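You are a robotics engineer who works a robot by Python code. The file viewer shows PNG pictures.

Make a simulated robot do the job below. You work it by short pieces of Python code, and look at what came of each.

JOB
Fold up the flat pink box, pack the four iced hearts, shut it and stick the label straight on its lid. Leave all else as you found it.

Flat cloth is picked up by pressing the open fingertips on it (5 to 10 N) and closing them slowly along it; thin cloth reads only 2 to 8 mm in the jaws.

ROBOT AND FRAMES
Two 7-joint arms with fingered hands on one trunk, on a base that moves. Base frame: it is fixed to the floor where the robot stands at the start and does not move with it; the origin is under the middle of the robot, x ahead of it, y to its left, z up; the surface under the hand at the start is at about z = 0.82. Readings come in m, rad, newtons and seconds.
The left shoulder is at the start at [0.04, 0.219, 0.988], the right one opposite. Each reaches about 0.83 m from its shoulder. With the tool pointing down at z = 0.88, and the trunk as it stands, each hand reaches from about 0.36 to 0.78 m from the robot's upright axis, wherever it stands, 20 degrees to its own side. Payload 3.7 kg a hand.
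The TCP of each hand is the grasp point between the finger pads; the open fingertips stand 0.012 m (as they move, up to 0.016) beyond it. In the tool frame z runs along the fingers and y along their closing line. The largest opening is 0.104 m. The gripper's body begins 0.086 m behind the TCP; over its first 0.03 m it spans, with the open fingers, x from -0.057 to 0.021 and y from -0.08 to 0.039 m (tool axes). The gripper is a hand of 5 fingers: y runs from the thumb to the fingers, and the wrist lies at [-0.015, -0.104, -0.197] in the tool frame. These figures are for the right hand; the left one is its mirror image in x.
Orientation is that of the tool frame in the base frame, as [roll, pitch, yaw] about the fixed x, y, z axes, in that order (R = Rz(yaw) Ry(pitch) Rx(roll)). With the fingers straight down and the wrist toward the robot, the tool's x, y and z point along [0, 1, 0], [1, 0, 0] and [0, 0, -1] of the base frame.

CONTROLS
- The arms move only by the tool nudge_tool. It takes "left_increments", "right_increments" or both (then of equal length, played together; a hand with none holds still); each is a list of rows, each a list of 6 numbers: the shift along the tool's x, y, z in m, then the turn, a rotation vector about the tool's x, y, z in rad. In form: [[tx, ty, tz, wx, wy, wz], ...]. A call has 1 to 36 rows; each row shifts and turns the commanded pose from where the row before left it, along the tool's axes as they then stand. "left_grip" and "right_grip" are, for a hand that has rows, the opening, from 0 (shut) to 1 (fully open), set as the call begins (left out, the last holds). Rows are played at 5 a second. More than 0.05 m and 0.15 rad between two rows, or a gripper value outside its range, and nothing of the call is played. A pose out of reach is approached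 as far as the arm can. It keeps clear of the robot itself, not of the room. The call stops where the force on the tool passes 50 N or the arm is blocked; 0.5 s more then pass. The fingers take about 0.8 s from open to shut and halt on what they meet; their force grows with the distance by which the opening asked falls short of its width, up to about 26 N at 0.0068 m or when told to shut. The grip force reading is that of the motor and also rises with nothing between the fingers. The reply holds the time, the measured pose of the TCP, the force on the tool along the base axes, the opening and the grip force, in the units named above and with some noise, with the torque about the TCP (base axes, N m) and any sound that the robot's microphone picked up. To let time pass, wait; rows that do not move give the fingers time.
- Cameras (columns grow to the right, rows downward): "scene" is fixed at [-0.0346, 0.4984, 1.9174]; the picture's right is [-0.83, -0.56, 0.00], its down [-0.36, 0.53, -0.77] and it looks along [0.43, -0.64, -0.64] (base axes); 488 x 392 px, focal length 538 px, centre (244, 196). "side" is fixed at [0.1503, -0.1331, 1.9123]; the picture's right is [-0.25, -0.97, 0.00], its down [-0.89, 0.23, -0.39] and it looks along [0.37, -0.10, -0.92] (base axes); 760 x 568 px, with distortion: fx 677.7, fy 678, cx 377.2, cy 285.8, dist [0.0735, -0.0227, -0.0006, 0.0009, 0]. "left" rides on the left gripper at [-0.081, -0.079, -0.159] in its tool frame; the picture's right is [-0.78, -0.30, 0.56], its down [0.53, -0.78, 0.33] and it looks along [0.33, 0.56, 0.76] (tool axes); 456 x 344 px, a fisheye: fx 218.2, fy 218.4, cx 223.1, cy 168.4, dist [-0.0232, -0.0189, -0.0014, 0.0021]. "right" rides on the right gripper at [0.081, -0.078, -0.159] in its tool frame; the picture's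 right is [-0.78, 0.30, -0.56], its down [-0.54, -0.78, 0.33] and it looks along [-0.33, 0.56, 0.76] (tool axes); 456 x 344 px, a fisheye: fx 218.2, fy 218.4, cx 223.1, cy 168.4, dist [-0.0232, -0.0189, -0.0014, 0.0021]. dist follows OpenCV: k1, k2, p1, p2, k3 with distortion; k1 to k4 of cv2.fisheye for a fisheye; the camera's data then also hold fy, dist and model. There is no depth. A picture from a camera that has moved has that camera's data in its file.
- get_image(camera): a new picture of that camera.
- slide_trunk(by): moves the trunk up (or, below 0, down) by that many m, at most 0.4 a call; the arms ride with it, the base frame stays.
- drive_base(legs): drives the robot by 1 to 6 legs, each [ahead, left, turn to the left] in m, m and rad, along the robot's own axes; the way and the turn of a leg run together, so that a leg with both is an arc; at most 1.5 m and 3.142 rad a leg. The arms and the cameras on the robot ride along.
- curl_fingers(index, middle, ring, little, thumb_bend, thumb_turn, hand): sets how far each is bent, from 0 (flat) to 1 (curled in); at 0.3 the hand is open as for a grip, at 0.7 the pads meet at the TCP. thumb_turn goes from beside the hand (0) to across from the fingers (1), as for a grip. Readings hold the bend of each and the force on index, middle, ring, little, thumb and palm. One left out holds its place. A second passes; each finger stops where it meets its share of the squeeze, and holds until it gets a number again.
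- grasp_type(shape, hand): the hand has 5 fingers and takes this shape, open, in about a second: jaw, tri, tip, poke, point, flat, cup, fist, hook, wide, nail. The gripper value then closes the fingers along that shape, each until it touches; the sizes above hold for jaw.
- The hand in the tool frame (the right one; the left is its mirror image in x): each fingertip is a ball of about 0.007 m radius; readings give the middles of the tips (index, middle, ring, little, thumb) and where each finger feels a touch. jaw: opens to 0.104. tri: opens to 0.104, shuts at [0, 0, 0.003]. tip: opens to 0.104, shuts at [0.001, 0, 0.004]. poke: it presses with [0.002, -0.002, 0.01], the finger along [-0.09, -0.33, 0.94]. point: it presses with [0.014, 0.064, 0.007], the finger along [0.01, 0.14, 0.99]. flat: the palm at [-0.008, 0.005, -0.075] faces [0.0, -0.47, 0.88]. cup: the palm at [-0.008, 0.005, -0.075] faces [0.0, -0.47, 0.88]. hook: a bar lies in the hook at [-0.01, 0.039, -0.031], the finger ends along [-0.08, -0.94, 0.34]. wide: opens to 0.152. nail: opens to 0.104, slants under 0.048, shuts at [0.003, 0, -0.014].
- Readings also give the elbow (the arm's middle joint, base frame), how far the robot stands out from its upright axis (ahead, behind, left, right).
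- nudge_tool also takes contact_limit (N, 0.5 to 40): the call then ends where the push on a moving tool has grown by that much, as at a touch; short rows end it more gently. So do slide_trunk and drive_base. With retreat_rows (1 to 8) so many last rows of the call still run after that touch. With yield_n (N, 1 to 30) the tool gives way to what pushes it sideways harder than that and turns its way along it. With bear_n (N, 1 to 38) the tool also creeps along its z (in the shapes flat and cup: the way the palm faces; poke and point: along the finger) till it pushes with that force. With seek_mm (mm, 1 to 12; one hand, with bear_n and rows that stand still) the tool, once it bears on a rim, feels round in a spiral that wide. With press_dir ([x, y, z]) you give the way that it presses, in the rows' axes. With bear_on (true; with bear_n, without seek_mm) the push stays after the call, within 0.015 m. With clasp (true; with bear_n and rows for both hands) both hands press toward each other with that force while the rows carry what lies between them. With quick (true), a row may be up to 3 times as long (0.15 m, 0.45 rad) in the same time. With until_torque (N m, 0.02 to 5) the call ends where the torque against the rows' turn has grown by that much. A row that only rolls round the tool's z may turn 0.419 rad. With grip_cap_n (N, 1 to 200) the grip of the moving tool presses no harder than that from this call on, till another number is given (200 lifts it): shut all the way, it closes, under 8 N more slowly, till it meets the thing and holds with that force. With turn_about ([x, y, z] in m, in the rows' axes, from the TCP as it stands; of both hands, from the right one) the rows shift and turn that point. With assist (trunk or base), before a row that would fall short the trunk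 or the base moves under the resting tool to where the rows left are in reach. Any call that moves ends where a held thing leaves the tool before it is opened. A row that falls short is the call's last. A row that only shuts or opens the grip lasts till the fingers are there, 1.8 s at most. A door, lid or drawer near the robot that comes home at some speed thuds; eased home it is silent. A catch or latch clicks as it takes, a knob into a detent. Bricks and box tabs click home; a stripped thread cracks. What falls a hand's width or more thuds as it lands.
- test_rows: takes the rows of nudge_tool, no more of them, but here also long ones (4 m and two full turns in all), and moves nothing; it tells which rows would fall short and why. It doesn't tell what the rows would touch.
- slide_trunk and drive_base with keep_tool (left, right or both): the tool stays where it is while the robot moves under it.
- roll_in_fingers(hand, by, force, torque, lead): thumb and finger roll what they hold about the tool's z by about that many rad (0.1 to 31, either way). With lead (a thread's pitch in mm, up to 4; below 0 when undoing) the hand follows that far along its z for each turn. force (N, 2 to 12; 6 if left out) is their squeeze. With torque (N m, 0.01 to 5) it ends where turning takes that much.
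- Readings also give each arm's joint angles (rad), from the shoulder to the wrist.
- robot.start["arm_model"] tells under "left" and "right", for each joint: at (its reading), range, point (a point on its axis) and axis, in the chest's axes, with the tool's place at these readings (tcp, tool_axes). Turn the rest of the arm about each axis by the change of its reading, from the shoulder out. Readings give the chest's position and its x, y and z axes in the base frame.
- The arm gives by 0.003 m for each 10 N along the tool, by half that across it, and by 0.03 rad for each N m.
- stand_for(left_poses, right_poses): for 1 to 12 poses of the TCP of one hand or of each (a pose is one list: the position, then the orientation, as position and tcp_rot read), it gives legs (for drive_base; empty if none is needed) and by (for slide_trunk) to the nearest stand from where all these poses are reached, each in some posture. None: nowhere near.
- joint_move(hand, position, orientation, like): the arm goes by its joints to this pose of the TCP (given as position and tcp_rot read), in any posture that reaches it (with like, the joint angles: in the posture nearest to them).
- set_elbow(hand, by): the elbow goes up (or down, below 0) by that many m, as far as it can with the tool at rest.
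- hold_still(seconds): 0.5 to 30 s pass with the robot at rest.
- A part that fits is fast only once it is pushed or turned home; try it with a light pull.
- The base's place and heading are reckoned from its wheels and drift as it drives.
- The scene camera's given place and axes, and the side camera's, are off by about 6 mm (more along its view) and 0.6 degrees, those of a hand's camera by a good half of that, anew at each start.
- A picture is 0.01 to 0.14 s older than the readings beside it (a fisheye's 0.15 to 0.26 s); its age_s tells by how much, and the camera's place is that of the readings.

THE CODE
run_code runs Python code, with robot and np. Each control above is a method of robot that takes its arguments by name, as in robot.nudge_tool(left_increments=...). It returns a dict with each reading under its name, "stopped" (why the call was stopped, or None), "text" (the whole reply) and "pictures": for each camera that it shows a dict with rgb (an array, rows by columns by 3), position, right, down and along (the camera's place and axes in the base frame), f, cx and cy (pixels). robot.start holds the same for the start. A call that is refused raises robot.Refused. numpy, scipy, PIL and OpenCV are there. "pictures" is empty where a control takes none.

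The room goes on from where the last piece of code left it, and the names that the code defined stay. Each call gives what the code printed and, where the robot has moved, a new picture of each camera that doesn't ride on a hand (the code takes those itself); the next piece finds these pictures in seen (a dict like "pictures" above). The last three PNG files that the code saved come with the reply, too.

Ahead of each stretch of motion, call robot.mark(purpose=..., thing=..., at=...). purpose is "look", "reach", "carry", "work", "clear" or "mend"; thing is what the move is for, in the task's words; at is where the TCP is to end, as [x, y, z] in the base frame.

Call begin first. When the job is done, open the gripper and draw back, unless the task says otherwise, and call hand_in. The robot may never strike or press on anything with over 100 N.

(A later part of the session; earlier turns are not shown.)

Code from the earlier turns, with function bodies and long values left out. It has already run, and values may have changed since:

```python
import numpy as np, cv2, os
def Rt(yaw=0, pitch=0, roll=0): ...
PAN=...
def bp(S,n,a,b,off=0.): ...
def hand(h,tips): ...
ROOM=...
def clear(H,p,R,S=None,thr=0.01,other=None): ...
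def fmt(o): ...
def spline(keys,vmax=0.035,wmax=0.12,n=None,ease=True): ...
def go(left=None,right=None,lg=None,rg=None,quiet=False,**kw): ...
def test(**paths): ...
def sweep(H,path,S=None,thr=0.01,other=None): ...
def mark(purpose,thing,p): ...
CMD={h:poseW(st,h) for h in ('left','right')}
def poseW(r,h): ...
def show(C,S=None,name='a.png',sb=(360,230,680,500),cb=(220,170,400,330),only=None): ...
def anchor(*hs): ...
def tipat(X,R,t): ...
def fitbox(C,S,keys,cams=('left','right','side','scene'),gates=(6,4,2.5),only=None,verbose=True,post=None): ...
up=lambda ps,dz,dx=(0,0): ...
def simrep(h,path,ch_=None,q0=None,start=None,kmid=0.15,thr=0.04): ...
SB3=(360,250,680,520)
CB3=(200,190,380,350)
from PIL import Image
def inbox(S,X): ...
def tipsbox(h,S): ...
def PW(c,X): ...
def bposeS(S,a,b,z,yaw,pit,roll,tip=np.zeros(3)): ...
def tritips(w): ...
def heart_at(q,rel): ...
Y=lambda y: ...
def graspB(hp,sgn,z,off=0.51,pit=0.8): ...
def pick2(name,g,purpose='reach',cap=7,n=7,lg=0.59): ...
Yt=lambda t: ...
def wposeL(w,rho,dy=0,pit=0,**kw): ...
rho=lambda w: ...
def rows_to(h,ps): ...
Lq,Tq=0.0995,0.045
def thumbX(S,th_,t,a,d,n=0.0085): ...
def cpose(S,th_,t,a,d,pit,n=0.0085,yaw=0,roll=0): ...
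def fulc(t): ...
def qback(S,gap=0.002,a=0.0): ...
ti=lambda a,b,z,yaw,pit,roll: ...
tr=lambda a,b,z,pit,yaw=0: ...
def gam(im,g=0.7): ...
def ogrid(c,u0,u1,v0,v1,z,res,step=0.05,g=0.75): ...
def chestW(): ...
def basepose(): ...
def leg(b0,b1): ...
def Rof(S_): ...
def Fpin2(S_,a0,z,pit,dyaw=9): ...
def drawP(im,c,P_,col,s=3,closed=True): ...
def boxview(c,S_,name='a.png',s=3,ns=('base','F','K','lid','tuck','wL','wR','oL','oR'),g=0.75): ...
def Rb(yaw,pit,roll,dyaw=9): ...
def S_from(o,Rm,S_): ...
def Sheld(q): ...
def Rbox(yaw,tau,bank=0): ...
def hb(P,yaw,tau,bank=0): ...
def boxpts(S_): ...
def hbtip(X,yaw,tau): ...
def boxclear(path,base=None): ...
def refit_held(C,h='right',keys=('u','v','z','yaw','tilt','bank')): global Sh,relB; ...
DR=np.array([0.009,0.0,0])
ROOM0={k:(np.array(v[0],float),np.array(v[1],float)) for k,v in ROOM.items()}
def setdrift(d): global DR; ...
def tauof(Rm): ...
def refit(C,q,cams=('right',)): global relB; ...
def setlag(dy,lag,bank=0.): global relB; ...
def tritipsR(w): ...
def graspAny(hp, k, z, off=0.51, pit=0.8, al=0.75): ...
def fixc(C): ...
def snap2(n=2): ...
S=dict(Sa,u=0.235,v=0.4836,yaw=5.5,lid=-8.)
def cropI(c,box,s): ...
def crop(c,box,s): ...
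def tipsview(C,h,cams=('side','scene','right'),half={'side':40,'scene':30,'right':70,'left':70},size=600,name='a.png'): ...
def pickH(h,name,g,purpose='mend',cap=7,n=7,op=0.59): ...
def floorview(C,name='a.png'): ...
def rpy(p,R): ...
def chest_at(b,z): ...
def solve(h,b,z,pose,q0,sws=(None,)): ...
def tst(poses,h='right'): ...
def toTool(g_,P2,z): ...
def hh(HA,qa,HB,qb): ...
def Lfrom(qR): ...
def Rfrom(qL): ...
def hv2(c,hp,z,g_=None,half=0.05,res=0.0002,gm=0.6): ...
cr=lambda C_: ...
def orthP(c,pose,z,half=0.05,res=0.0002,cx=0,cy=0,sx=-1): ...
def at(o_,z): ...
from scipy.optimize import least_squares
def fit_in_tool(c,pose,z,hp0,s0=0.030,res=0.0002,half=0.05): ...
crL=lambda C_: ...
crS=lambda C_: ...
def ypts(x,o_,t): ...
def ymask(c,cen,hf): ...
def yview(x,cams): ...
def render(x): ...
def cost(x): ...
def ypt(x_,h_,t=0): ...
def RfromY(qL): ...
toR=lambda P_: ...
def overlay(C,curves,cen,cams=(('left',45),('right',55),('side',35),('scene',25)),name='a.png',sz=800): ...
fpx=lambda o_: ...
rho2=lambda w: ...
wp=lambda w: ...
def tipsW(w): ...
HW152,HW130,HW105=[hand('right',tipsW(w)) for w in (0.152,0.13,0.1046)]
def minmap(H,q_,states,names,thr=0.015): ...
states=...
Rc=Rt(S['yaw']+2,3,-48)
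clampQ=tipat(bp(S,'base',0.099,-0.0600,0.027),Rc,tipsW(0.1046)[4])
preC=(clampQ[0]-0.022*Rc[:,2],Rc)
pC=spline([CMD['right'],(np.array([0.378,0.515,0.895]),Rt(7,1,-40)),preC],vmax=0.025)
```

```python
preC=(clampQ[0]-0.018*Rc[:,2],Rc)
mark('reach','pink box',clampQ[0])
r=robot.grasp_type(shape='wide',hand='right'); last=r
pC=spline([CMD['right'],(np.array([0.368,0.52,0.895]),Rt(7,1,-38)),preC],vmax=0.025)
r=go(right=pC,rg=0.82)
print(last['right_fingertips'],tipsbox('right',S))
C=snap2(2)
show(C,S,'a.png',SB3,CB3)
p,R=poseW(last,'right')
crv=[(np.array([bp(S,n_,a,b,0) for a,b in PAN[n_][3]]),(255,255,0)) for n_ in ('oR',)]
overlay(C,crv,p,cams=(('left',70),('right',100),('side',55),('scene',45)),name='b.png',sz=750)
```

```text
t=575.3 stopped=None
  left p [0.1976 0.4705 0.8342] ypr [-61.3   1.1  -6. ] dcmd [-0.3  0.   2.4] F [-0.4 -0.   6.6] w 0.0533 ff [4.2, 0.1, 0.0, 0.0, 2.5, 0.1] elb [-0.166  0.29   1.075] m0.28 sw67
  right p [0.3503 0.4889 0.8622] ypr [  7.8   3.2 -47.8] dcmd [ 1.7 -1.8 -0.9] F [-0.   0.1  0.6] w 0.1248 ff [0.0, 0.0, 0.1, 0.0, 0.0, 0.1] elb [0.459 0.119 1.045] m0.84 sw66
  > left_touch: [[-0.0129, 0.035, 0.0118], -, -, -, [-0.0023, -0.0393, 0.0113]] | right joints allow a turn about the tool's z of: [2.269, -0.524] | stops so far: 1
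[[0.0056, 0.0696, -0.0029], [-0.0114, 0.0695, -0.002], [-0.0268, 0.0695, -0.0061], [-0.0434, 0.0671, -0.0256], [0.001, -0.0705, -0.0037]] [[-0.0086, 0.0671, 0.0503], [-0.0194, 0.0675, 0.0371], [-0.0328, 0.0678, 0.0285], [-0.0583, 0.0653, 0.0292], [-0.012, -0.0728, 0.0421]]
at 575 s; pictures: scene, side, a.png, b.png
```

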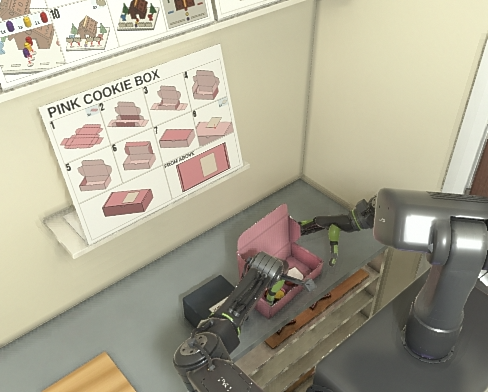

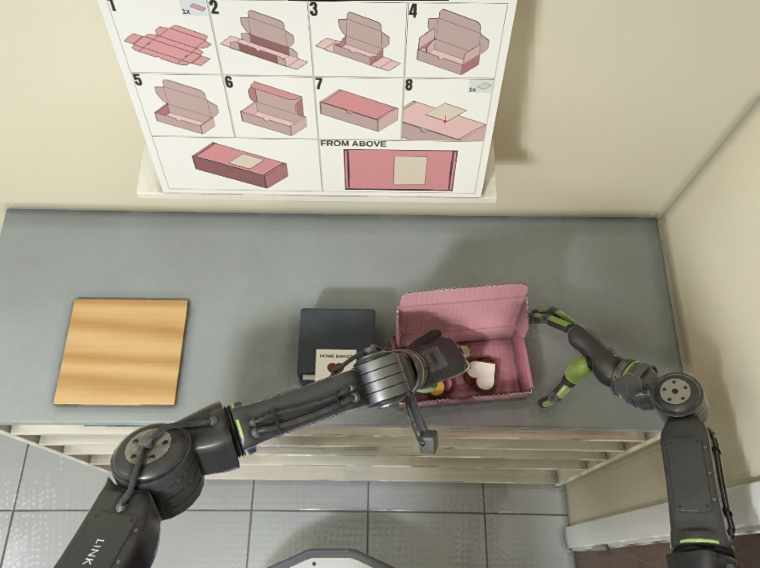

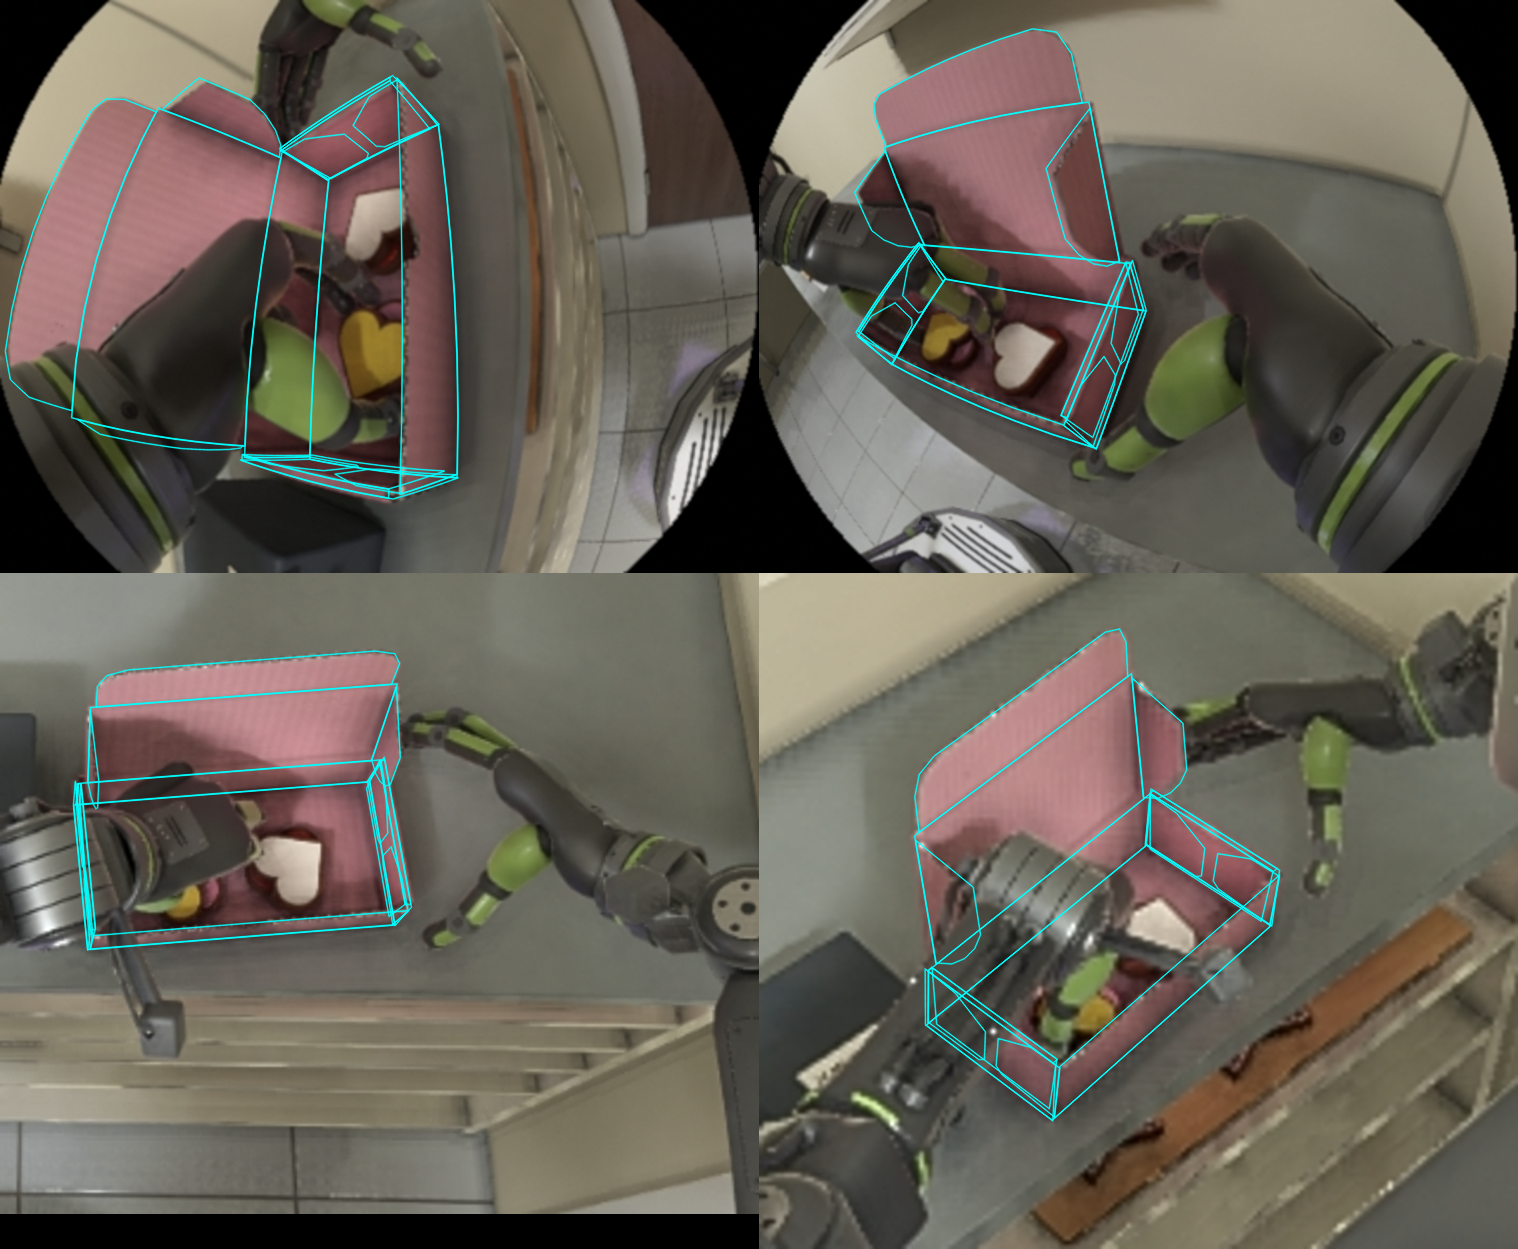

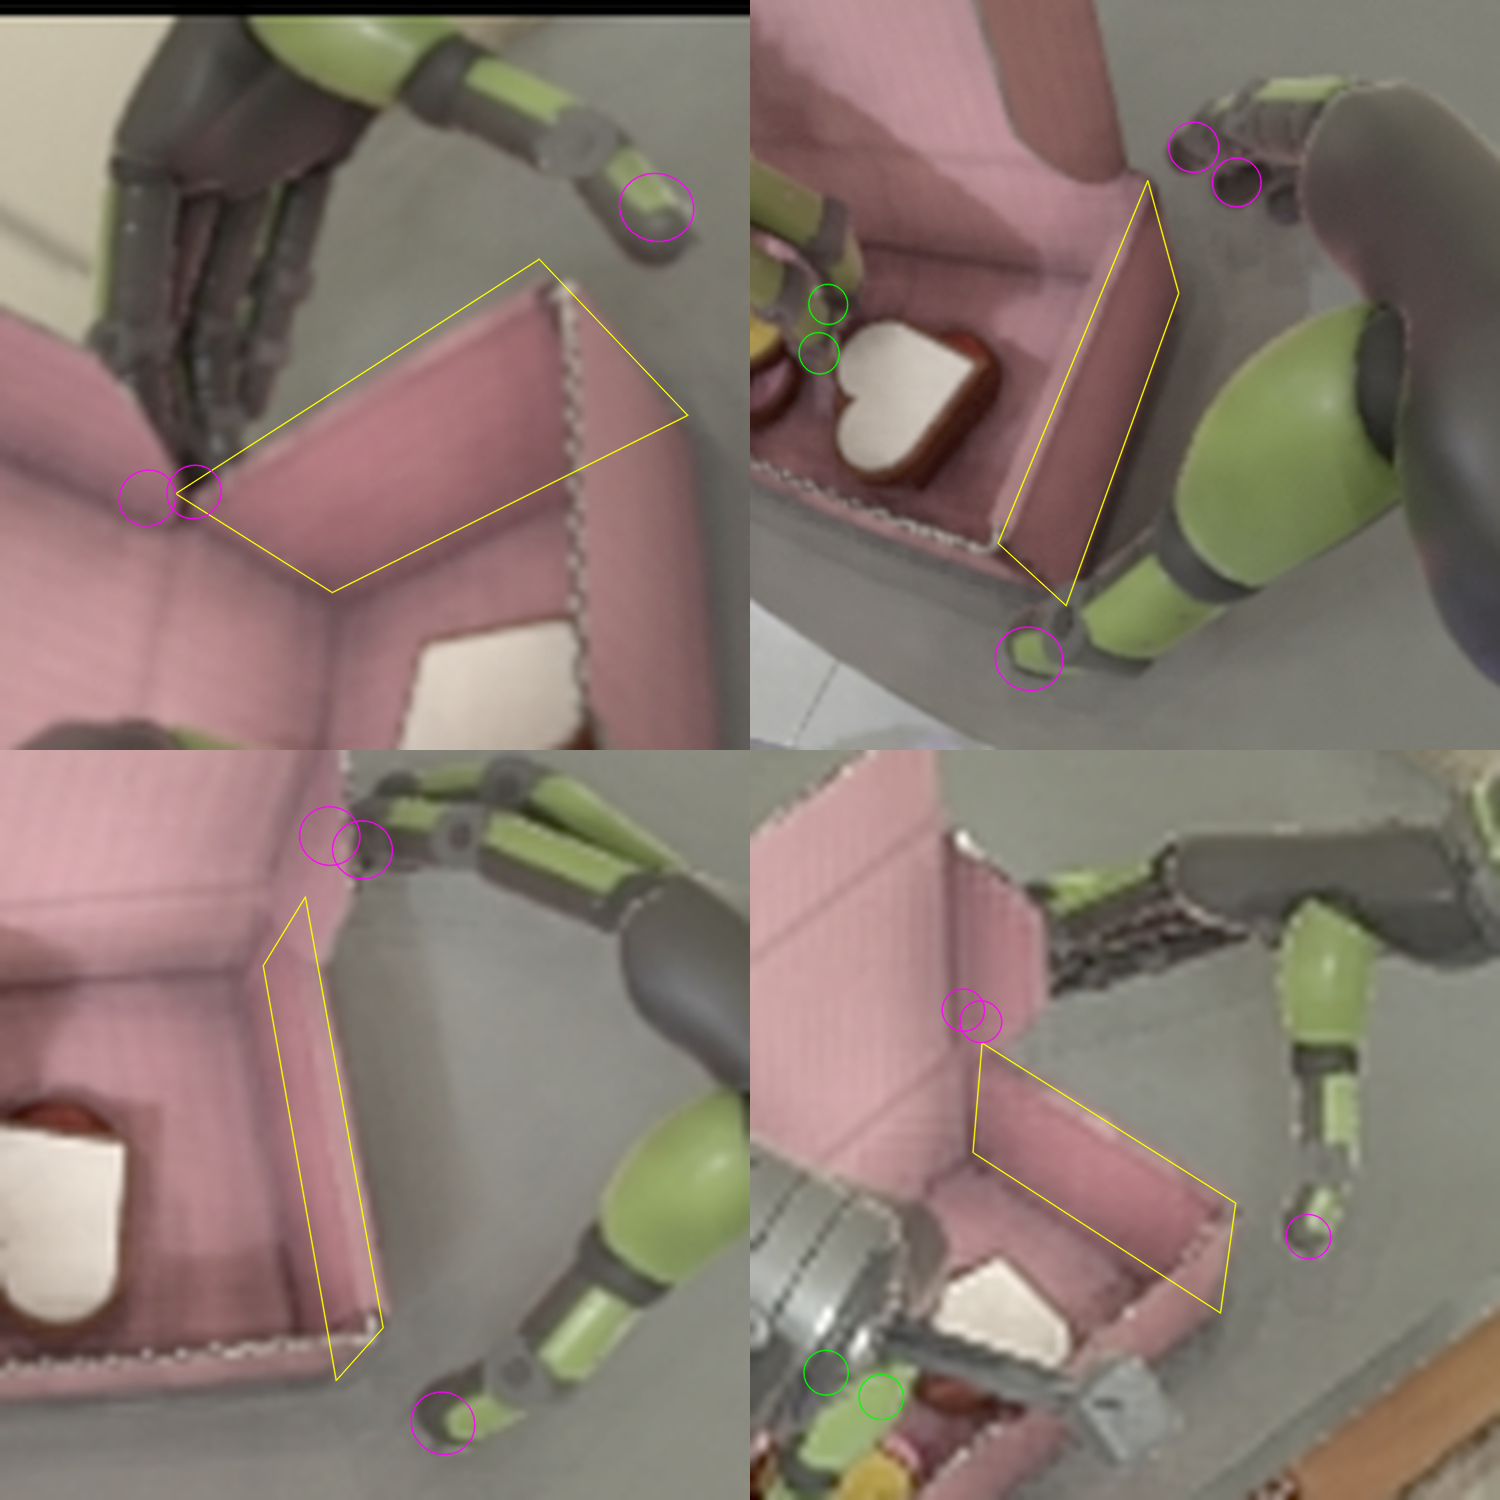

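```python
anchor('right')
clampQ=tipat(bp(S,'base',0.098,-0.0600,0.027),Rc,tipsW(0.1046)[4])
r=go(right=spline([CMD['right'],clampQ],n=3),quiet=True)
print(tipsbox('right',S))
if max(last['right_finger forces'])<0.6:
    r=go(right=[clampQ]*6,rg=0.0,grip_cap_n=7)
    print(last['right_fingertips'],tipsbox('right',S))
C=snap2(2)
show(C,S,'a.png',SB3,CB3)
p,R=poseW(last,'right')
overlay(C,crv,p,cams=(('left',70),('right',100),('side',55),('scene',45)),name='b.png',sz=750)
```

```text
t=576.4 stopped=None
  right p [0.3327 0.4889 0.8502] ypr [  7.4   2.7 -48.3] dcmd [-1.5 -0.8 -0.8] F [-0.  -0.6  0. ] w 0.1251 ff [0.0, 0.1, 0.0, 0.0, 0.1, 0.0] elb [0.453 0.118 1.037] m0.86 sw66
  > left_touch: [[-0.0131, 0.0357, 0.0125], -, -, -, [-0.0034, -0.0389, 0.0108]] | right joints allow a turn about the tool's z of: [2.443, -0.698] | stops so far: 1
[[0.0087, 0.0689, 0.0379], [-0.0019, 0.0692, 0.0246], [-0.0152, 0.0694, 0.0158], [-0.0408, 0.0669, 0.0163], [0.0055, -0.071, 0.0306]]
t=578.8 stopped=None
  left p [0.1975 0.4706 0.8342] ypr [-61.3   1.1  -6. ] dcmd [-0.3  0.1  2.4] F [-0.9 -1.4  7.6] w 0.0533 ff [4.4, 0.0, 0.1, 0.1, 2.3, 0.0] elb [-0.166  0.29   1.075] m0.28 sw67
  right p [0.3339 0.491  0.8512] ypr [  7.5   2.8 -48.3] dcmd [-0.3  1.2  0.2] F [1.3 0.1 0. ] w 0.1008 ff [2.6, 3.3, 0.0, 0.0, 6.5, 0.0] elb [0.453 0.118 1.037] m0.86 sw66
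  > left_touch: [[-0.0136, 0.0345, 0.0113], -, -, -, [-0.0035, -0.0395, 0.012]] | right_touch: [[0.0089, 0.0543, -0.016], [-0.0092, 0.0531, 0.0042], -, -, [0.0013, -0.0511, -0.0043]] | right joints allow a turn about the tool's z of: [2.443, -0.698] | stops so far: 1
[[0.0059, 0.0632, -0.0003], [-0.0107, 0.0587, 0.0041], [-0.0268, 0.0561, 0.0009], [-0.0429, 0.0522, -0.0169], [-0.0007, -0.0569, 0.0022]] [[0.0096, 0.0645, 0.0373], [0.0018, 0.0605, 0.0218], [-0.0112, 0.0582, 0.0118], [-0.0352, 0.0543, 0.0115], [0.0072, -0.0553, 0.0267]]
at 579 s; pictures: scene, side, a.png, b.png
```

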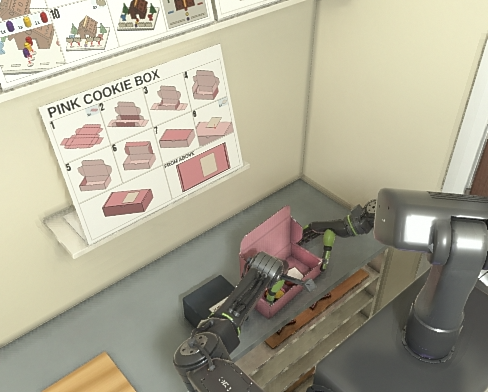

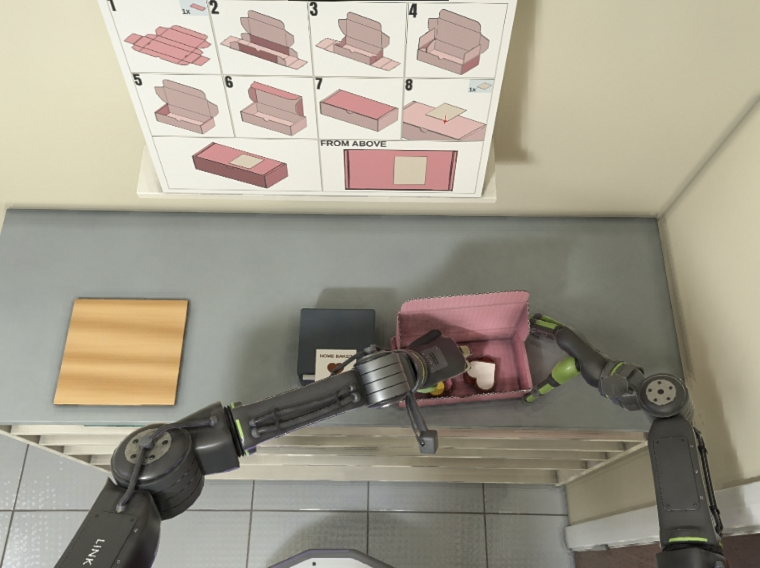

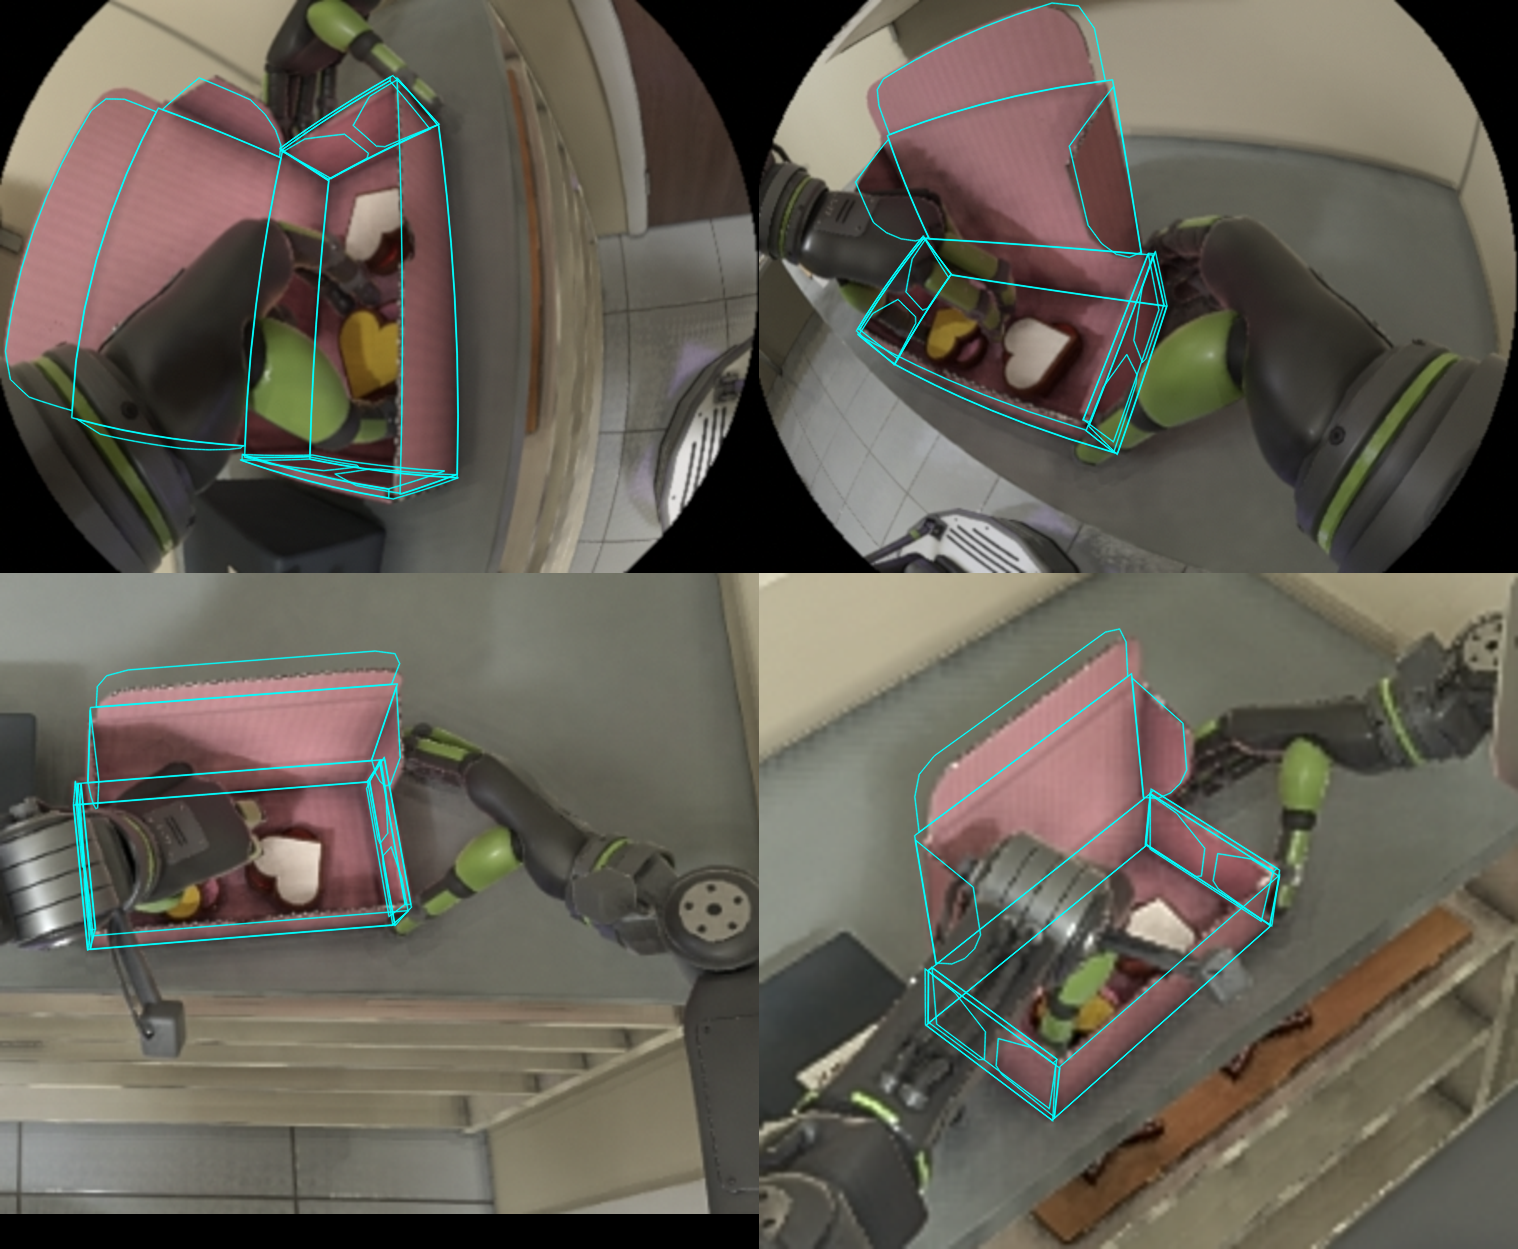

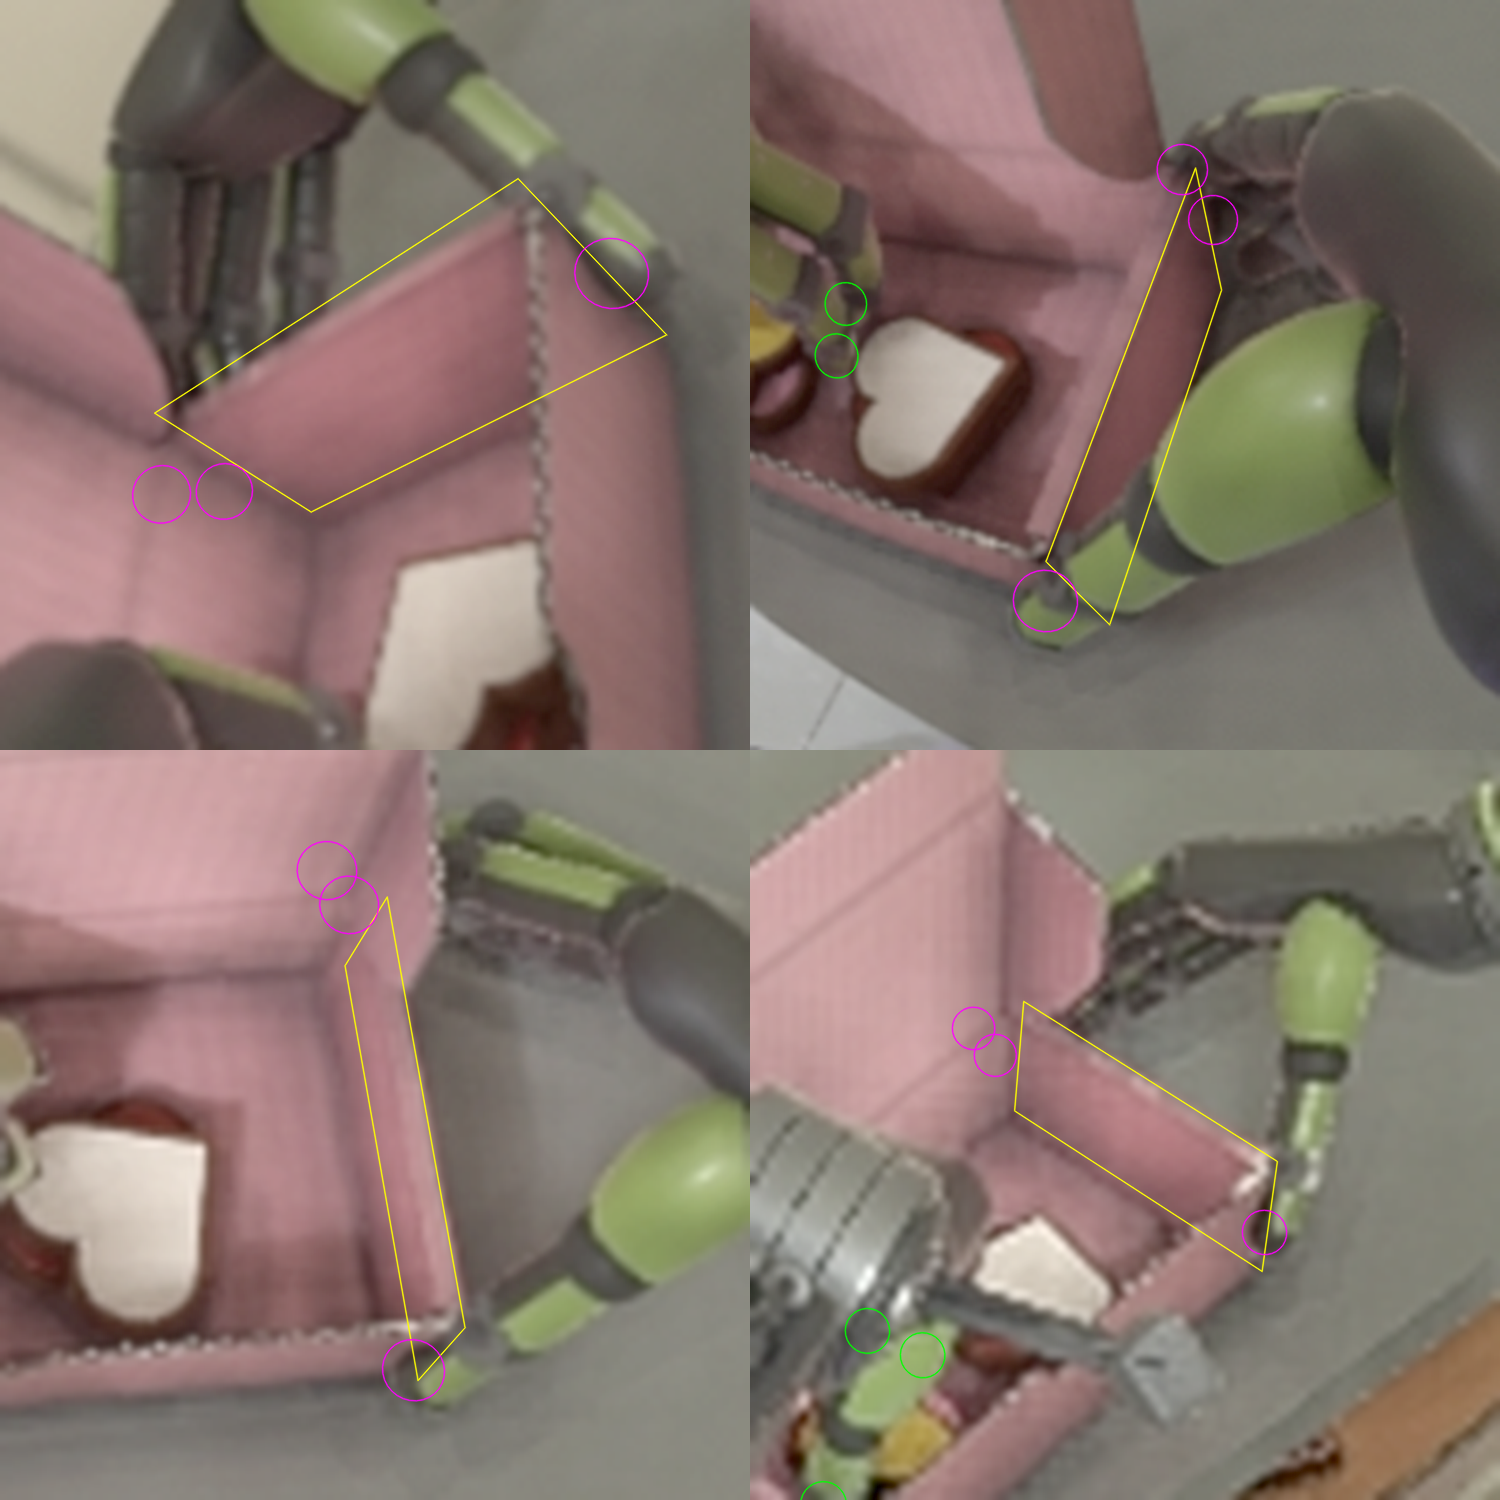

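```python
S0=dict(S,lid=-6.0,K=92.0,F=90.5)
for cams in (('side','scene'),('right',),('left',)):
    try:
        o=fitbox(C,dict(S0),['u','v','yaw','lid','tuck'],cams)
        Sx=o[0] if isinstance(o,tuple) else o
        print(cams,{k:round(float(Sx[k]),4) for k in ('u','v','yaw','lid','tuck','K')})
    except Exception as e: print(cams,'ERR',e)
```

```text
(C, S, keys, cams=('left', 'right', 'side', 'scene'), gates=(6, 4, 2.5), only=None, verbose=True, post=None)
{'u': 0.2352, 'v': 0.4815, 'yaw': 5.8, 'F': 90.5, 'K': 92.0, 'lid': -7.1, 'eKL': 90.0, 'eKR': 90.0, 'eFL': 90.0, 'oL': 90.0, 'sL': 90.0, 'iL': 90.0, 'eFR': 90.0, 'z': 0.8206, 'tilt': 0.0, 'bank': 0.0, 'wR': 95.0, 'oR': 90.0, 'wL': 91.7, 'sR': 90.0, 'iR': 90.0, 'tuck': 5.1} med 0.17 {'side': (291, 2931), 'scene': (169, 1353)}
('side', 'scene') {'u': 0.2352, 'v': 0.4815, 'yaw': 5.8, 'lid': -7.1, 'tuck': 5.1, 'K': 92.0}
{'u': 0.2349, 'v': 0.4841, 'yaw': 5.6, 'F': 90.5, 'K': 92.0, 'lid': -5.6, 'eKL': 90.0, 'eKR': 90.0, 'eFL': 90.0, 'oL': 90.0, 'sL': 90.0, 'iL': 90.0, 'eFR': 90.0, 'z': 0.8206, 'tilt': 0.0, 'bank': 0.0, 'wR': 95.0, 'oR': 90.0, 'wL': 91.7, 'sR': 90.0, 'iR': 90.0, 'tuck': 5.1} med 0.43 {'right': (355, 394)}
('right',) {'u': 0.2349, 'v': 0.4841, 'yaw': 5.6, 'lid': -5.6, 'tuck': 5.1, 'K': 92.0}
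{'u': 0.2368, 'v': 0.4773, 'yaw': 4.9, 'F': 90.5, 'K': 92.0, 'lid': -9.5, 'eKL': 90.0, 'eKR': 90.0, 'eFL': 90.0, 'oL': 90.0, 'sL': 90.0, 'iL': 90.0, 'eFR': 90.0, 'z': 0.8206, 'tilt': 0.0, 'bank': 0.0, 'wR': 95.0, 'oR': 90.0, 'wL': 91.7, 'sR': 90.0, 'iR': 90.0, 'tuck': 0.9} med 0.21 {'left': (347, 674)}
('left',) {'u': 0.2368, 'v': 0.4773, 'yaw': 4.9, 'lid': -9.5, 'tuck': 0.9, 'K': 92.0}
at 579 s; pictures: none, as the robot has not moved
```

```python
S.update(u=0.2352,v=0.4808,yaw=5.6,F=90.5,K=90.5,lid=-5.5,tuck=4.5)
TLc=tritips(0.052); TLc[4]=[0,-0.0345,0.003]; HLc=hand('left',TLc)
aC=-0.045
def cL(th_,t,d=0.030,pit=20,n=0.0085,yaw=-26,a=None): return tipat(thumbX(S,th_,t,aC if a is None else a,d,n),Rt(S['yaw']+yaw,pit,0),TLc[4])
seq=[(-5.5,4.5,0.028,10,0.022),(5,10,0.029,12,0.012),(20,12,0.03,15,0.0085),(35,14,0.03,18,0.0085),(50,15,0.03,20,0.0085),(65,16,0.03,20,0.0085),(78,17,0.03,20,0.0085),(88.5,20,0.03,20,0.0085),(88,32,0.03,22,0.0085),(87,45,0.03,25,0.0085),(85,60,0.03,28,0.0085),(81,74,0.03,30,0.0085),(77,82,0.03,30,0.0085),(68,93,0.03,30,0.0085),(60,105,0.03,28,0.0085),(67,108,0.029,20,0.0085)]
pr=poseW(last,'right'); HWnow=hand('right',np.array(last['right_fingertips']))
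for th_,t,d,pit,n_ in seq:
    q_=cL(th_,t,d,pit,n_); S_=dict(S,lid=th_,tuck=t)
    tip=inbox(S,bp(S_,'tuck',0,0.2452,0)); cre=inbox(S,bp(S_,'tuck',0,0.2003,0))
    print(th_,t,'tcp',q_[0].round(3),'thumb',inbox(S,q_[0]+q_[1]@TLc[4])[1:].round(4),'tip',tip[1:].round(4),'cr',cre[1:].round(3),fmt(clear(HLc,*q_,S_,thr=0.012)),hh(HLc,q_,HWnow,pr)[0])
anchor('left'); l0=CMD['left']
st=cL(*seq[0])
kL=[l0,up(l0,0.03)+(0.012,),(l0[0]+[0.004,-0.014,0.085],Rt(-55,3,-6)),(np.array([0.192,0.47,1.005]),Rt(-38,8,-2)),(st[0]+[0,-0.012,0.040],st[1]),st]
pL=spline(kL,vmax=0.035,wmax=0.12); print(len(pL))
sweep(HLc,pL,S,thr=0.02)
oL=simrep('left',pL+[cL(*s_) for s_ in seq[1:]],thr=0.06); print([round(float(x[0][3]),2) for x in oL])
test(left=pL+[cL(*s_) for s_ in seq[1:]])
```

```text
-5.5 4.5 tcp [0.194 0.589 1.006] thumb [0.082  0.1762] tip [0.0601 0.1933] cr [0.06  0.148] ledge/palm:7 tuck/thumb:5 181.6
5 10 tcp [0.198 0.553 1.01 ] thumb [0.0453 0.1795] tip [0.0295 0.1916] cr [0.042 0.148] tuck/thumb:1 173.6
20 12 tcp [0.201 0.514 1.005] thumb [0.0073 0.1724] tip [-0.0079  0.1804] cr [0.016 0.142] tuck/thumb:1 166.1
35 14 tcp [0.204 0.482 0.99 ] thumb [-0.024   0.1562] tip [-0.0409  0.1595] cr [-0.007  0.13 ] tuck/thumb:1 159.1
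50 15 tcp [0.206 0.457 0.968] thumb [-0.0495  0.1328] tip [-0.0666  0.1312] cr [-0.026  0.113] tuck/thumb:1 151.5
65 16 tcp [0.208 0.438 0.939] thumb [-0.0679  0.1034] tip [-0.0839  0.0972] cr [-0.039  0.091] tuck/thumb:1 137.8
78 17 tcp [0.209 0.429 0.91 ] thumb [-0.0771  0.0747] tip [-0.0911  0.0648] cr [-0.046  0.069] tuck/thumb:1 118.9
88.5 20 tcp [0.209 0.427 0.885] thumb [-0.0795  0.0493] tip [-0.0909  0.0364] cr [-0.048  0.051] tuck/thumb:1 106.7
88 32 tcp [0.209 0.427 0.88 ] thumb [-0.0786  0.044 ] tip [-0.0871  0.0291] cr [-0.048  0.052] lid/index:10 lid/middle:10 tuck/thumb:1 106.0
87 45 tcp [0.208 0.429 0.878] thumb [-0.0762  0.0396] tip [-0.0814  0.0233] cr [-0.048  0.054] lid/index:7 lid/middle:7 tuck/thumb:1 106.4
85 60 tcp [0.208 0.432 0.877] thumb [-0.0721  0.0372] tip [-0.0736  0.0201] cr [-0.048  0.057] lid/index:5 lid/middle:6 tuck/thumb:1 108.0
81 74 tcp [0.207 0.436 0.881] thumb [-0.0675  0.0402] tip [-0.066   0.0231] cr [-0.047  0.064] F/thumb:9 lid/index:6 lid/middle:7 tuck/thumb:1 111.3
77 82 tcp [0.207 0.439 0.886] thumb [-0.0645  0.0457] tip [-0.0618  0.0288] cr [-0.046  0.071] F/thumb:6 lid/index:7 lid/middle:8 tuck/thumb:1 114.4
68 93 tcp [0.206 0.444 0.9  ] thumb [-0.0591  0.06  ] tip [-0.0558  0.0432] cr [-0.042  0.086] F/thumb:5 lid/index:11 tuck/thumb:1 122.6
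60 105 tcp [0.206 0.453 0.911] thumb [-0.0513  0.0714] tip [-0.0468  0.0548] cr [-0.036  0.098] tuck/thumb:1 127.1
67 108 tcp [0.206 0.454 0.894] thumb [-0.0516  0.0591] tip [-0.0444  0.0426] cr [-0.041  0.087] F/thumb:2 lid/index:3 lid/middle:6 tuck/thumb:1 116.0
13
clear(13 rows): F/thumb:12@0 F/thumb1:10@0 K/little:13@0 K/little1:13@0 K/middle:19@0 K/middle1:19@0 K/ring1:19@0 base/index:1@0 base/middle:3@0 base/thumb:1@0 counter/index:3@0 counter/middle:5@0 counter/thumb:3@0 eFL/thumb:16@0 eFL/thumb1:14@0 iL/thumb:13@0 iL/thumb1:11@0 ledge/index:14@10 ledge/index1:13@10 ledge/little1:6@11 ledge/middle:8@10 ledge/middle1:2@10 ledge/palm:4@11 ledge/ring1:5@11 lid/little:13@0 lid/little1:8@0 lid/middle:19@1 lid/middle1:19@1 lid/palm:8@0 lid/ring1:19@0 oL/thumb:16@0 oL/thumb1:14@0 sL/thumb:13@0 sL/thumb1:11@0 tuck/index:10@8 tuck/middle:7@8 tuck/palm:20@3 tuck/thumb:5@12 tuck/thumb1:14@12 wL/flange:7@0 wL/palm:2@0
left margin -0.04@12 links:  | end elbow [-0.088  0.133  0.96 ] q [ 0.35 -0.39 -0.83  1.41 -0.51 -1.08  0.6 ]
[1.05, 1.08, 1.11, 1.21, 1.32, 1.4, 1.45, 1.45, 1.35, 1.16, 0.99, 0.9, 0.87, 1.12, 1.32, 1.45, 1.52, 1.53, 1.51, 1.46, 1.46, 1.46, 1.46, 1.46, 1.47, 1.49, 1.49, 1.41]
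test: every row is in reach
left fingertips at the last pose, as now bent (base frame): [[0.412, -0.338, 0.901], [0.424, -0.325, 0.901], [0.383, -0.277, 0.944], [0.387, -0.266, 0.95], [0.365, -0.293, 0.878]]
at 579 s; pictures: scene, side
```

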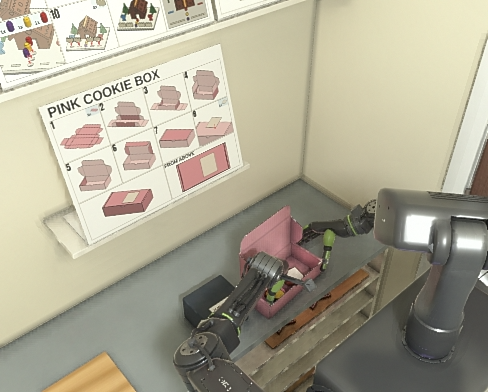

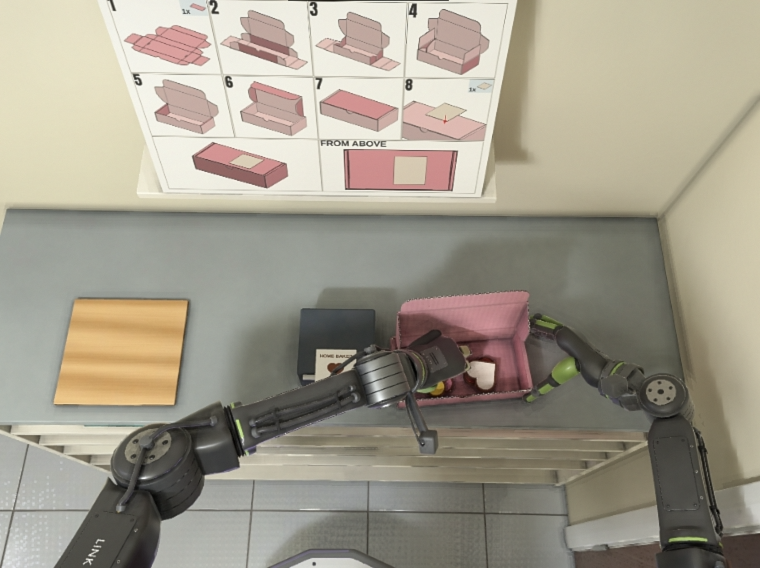

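```python
lo,hi=map(np.array,ROOM['ledge'])
ims=[]
for cam,box in (('side',(380,140,560,260)),('scene',(160,110,310,210))):
    k=5; im=np.array(Image.fromarray(C[cam]['rgb']).crop(box).resize(((box[2]-box[0])*k,(box[3]-box[1])*k),Image.LANCZOS)).copy()
    P_=np.array([[hi[0],hi[1]-0.025,lo[2]],[hi[0],lo[1],lo[2]],[lo[0],lo[1],lo[2]]]); Q=np.concatenate([np.linspace(P_[0],P_[1],20),np.linspace(P_[1],P_[2],40)])
    cv2.polylines(im,[np.round(((PW(C[cam],Q)-box[:2])*k-0.5)*16).astype(np.int32)],False,(255,0,0),1,cv2.LINE_AA,4)
    ims.append(cv2.copyMakeBorder(im,0,600-im.shape[0],0,0,cv2.BORDER_CONSTANT))
Image.fromarray(np.hstack(ims)).save('a.png')
for yaw,pit,n_,d in [(-26,25,0.026,0.024),(-26,32,0.028,0.022),(-35,32,0.028,0.022),(-20,35,0.03,0.022)]:
    q_=cL(-5.5,4.5,d,pit,n_,yaw); print(yaw,pit,q_[0].round(3),fmt(clear(HLc,*q_,S,thr=0.035)),'| up',fmt(clear(HLc,*up(q_,0.036,(0,-0.008)),S,thr=0.03)))
```

```text
-26 25 [0.192 0.59  1.01 ] ledge/index:34 ledge/index1:31 ledge/little1:24 ledge/middle:31 ledge/middle1:21 ledge/palm:21 ledge/ring1:23 lid/thumb:28 tuck/thumb:-1 tuck/thumb1:3 | up ledge/index:9 ledge/index1:9 ledge/little1:28 ledge/middle:-5 ledge/middle1:-5 ledge/palm:27 ledge/ring1:25 tuck/thumb:15
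-26 32 [0.191 0.59  1.012] ledge/index:31 ledge/index1:31 ledge/little1:33 ledge/middle:24 ledge/middle1:21 ledge/palm:30 ledge/ring1:31 lid/thumb:27 tuck/thumb:-5 tuck/thumb1:-2 | up ledge/index:14 ledge/index1:14 ledge/middle:-2 ledge/middle1:-2 tuck/thumb:15
-35 32 [0.195 0.588 1.012] ledge/index:33 ledge/index1:33 ledge/little1:27 ledge/middle:25 ledge/middle1:22 ledge/palm:25 ledge/ring1:28 lid/thumb:28 tuck/thumb:-3 tuck/thumb1:-3 | up ledge/index:19 ledge/index1:19 ledge/little1:29 ledge/middle:1 ledge/middle1:1 ledge/ring1:28 tuck/thumb:15
-20 35 [0.188 0.592 1.013] ledge/index:28 ledge/index1:28 ledge/middle:21 ledge/middle1:19 lid/thumb:28 tuck/thumb:-6 tuck/thumb1:-4 | up ledge/index:13 ledge/index1:13 ledge/middle:-1 ledge/middle1:-1 tuck/thumb:16
at 579 s; pictures: a.png
```

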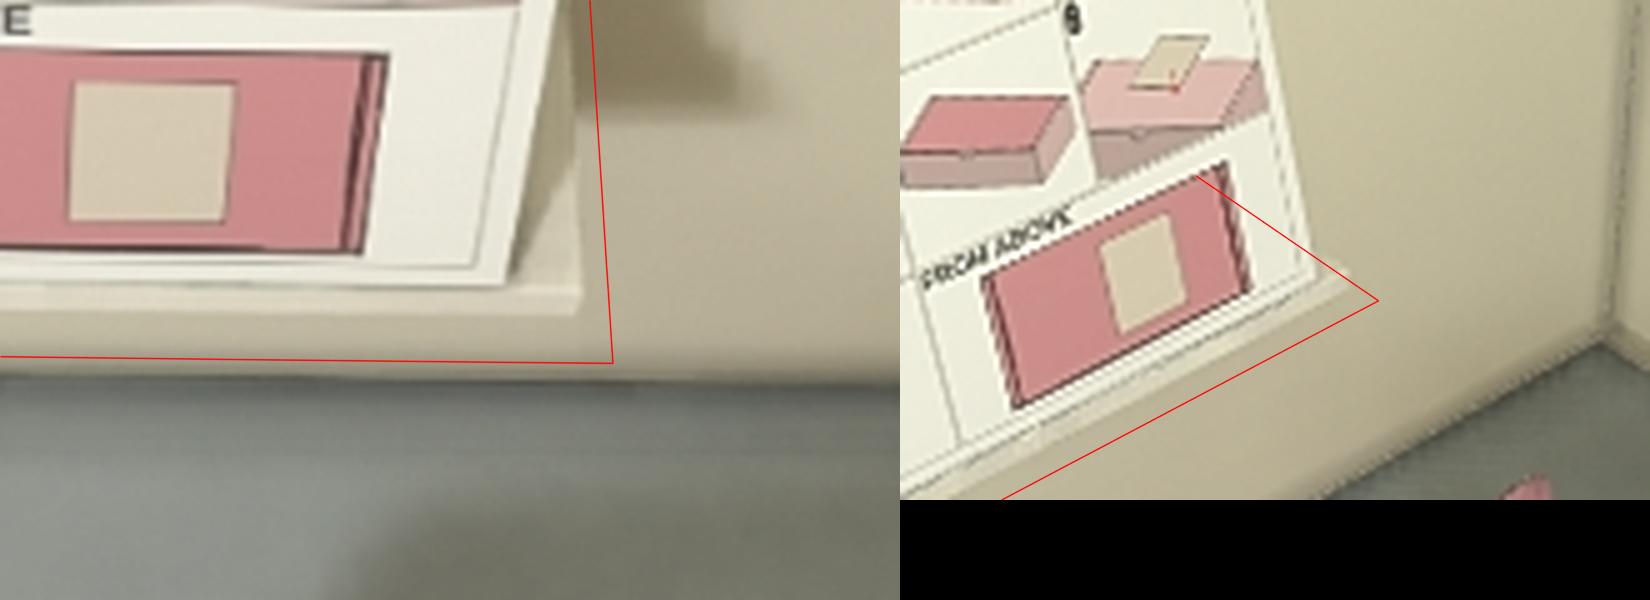

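```python
def triang(obs,x0):
    o=least_squares(lambda X: np.concatenate([PW(c,X[None])[0]-np.array(px) for c,px in obs]),x0); return o.x,o.fun
print(triang([(C['side'],(495.6,203)),(C['scene'],(249.6,166))],[0.26,0.63,1.12]))
print(triang([(C['side'],(137.5,196)),(C['scene'],(74,258))],[-0.24,0.63,1.12]))
print(triang([(C['side'],(380+578/5,140+290/5)),(C['scene'],(160+448/5,110+268/5))],[0.26,0.63,1.12]))
```

```text
(array([0.2576, 0.6339, 1.1131]), array([-0.183 , -0.335 ,  0.6282,  0.3223]))
(array([-0.2206,  0.6353,  1.1137]), array([ 0.214 ,  0.4557, -0.6265, -0.4816]))
(array([0.2567, 0.6363, 1.1209]), array([ 0.071 ,  0.1304, -0.2448, -0.127 ]))
at 579 s; pictures: none, as the robot has not moved
```

```python
ROOM['ledge']=([-0.223,0.632,1.11],[0.26,0.8,1.6]); ROOM0['ledge']=(np.array(ROOM['ledge'][0])-DR,np.array(ROOM['ledge'][1])-DR)
L0,T0=S['lid'],S['tuck']
kL=[l0,up(l0,0.03)+(0.012,),(l0[0]+[0.004,-0.016,0.088],Rt(-54,4,-6)),(np.array([0.192,0.455,1.0]),Rt(-40,12,-2)),cL(L0,T0,0.063,18,-0.030,-30),cL(L0,T0,0.061,18,0.004,-30),cL(L0,T0,0.046,18,0.020,-30),cL(L0,T0,0.028,18,0.022,-30)]
pL=spline(kL,vmax=0.033,wmax=0.12); print(len(pL))
sweep(HLc,pL[3:],S,thr=0.03)
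for q_ in pL[6:]: print(q_[0].round(3),inbox(S,q_[0]+q_[1]@TLc[4]).round(3),fmt(clear(HLc,*q_,S,thr=0.022)))
oL=simrep('left',pL,thr=0.06)
```

```text
13
clear(10 rows): F/thumb:18@0 iL/thumb:28@0 ledge/little1:21@8 ledge/middle:22@7 ledge/middle1:20@8 ledge/palm:18@8 ledge/ring1:21@8 lid/little:27@0 lid/little1:22@0 lid/middle:29@0 lid/middle1:29@0 lid/palm:22@0 lid/thumb:28@9 sL/thumb:28@0 tuck/index:27@5 tuck/little1:22@0 tuck/middle:22@5 tuck/palm:22@0 tuck/thumb:2@9 tuck/thumb1:10@9 wL/little:29@0
[0.193 0.455 0.991] [-0.07  -0.044  0.161] 
[0.193 0.462 1.014] [-0.066 -0.039  0.182] 
[0.197 0.492 1.034] [-0.055 -0.012  0.201] tuck/middle:22
[0.2   0.528 1.045] [-0.046  0.023  0.211] 
[0.198 0.561 1.045] [-0.045  0.056  0.21 ] tuck/thumb:10
[0.196 0.586 1.027] [-0.045  0.08   0.193] ledge/little1:21 ledge/middle1:20 ledge/palm:18 ledge/ring1:21 tuck/thumb:9
[0.196 0.587 1.01 ] [-0.045  0.082  0.176] tuck/thumb:2 tuck/thumb1:10
left margin 0.03@12 links:  | end elbow [-0.093  0.266  1.068] q [ 0.95 -0.37 -0.71  1.06 -0.01 -1.1   0.47]
at 579 s; pictures: none, as the robot has not moved
```

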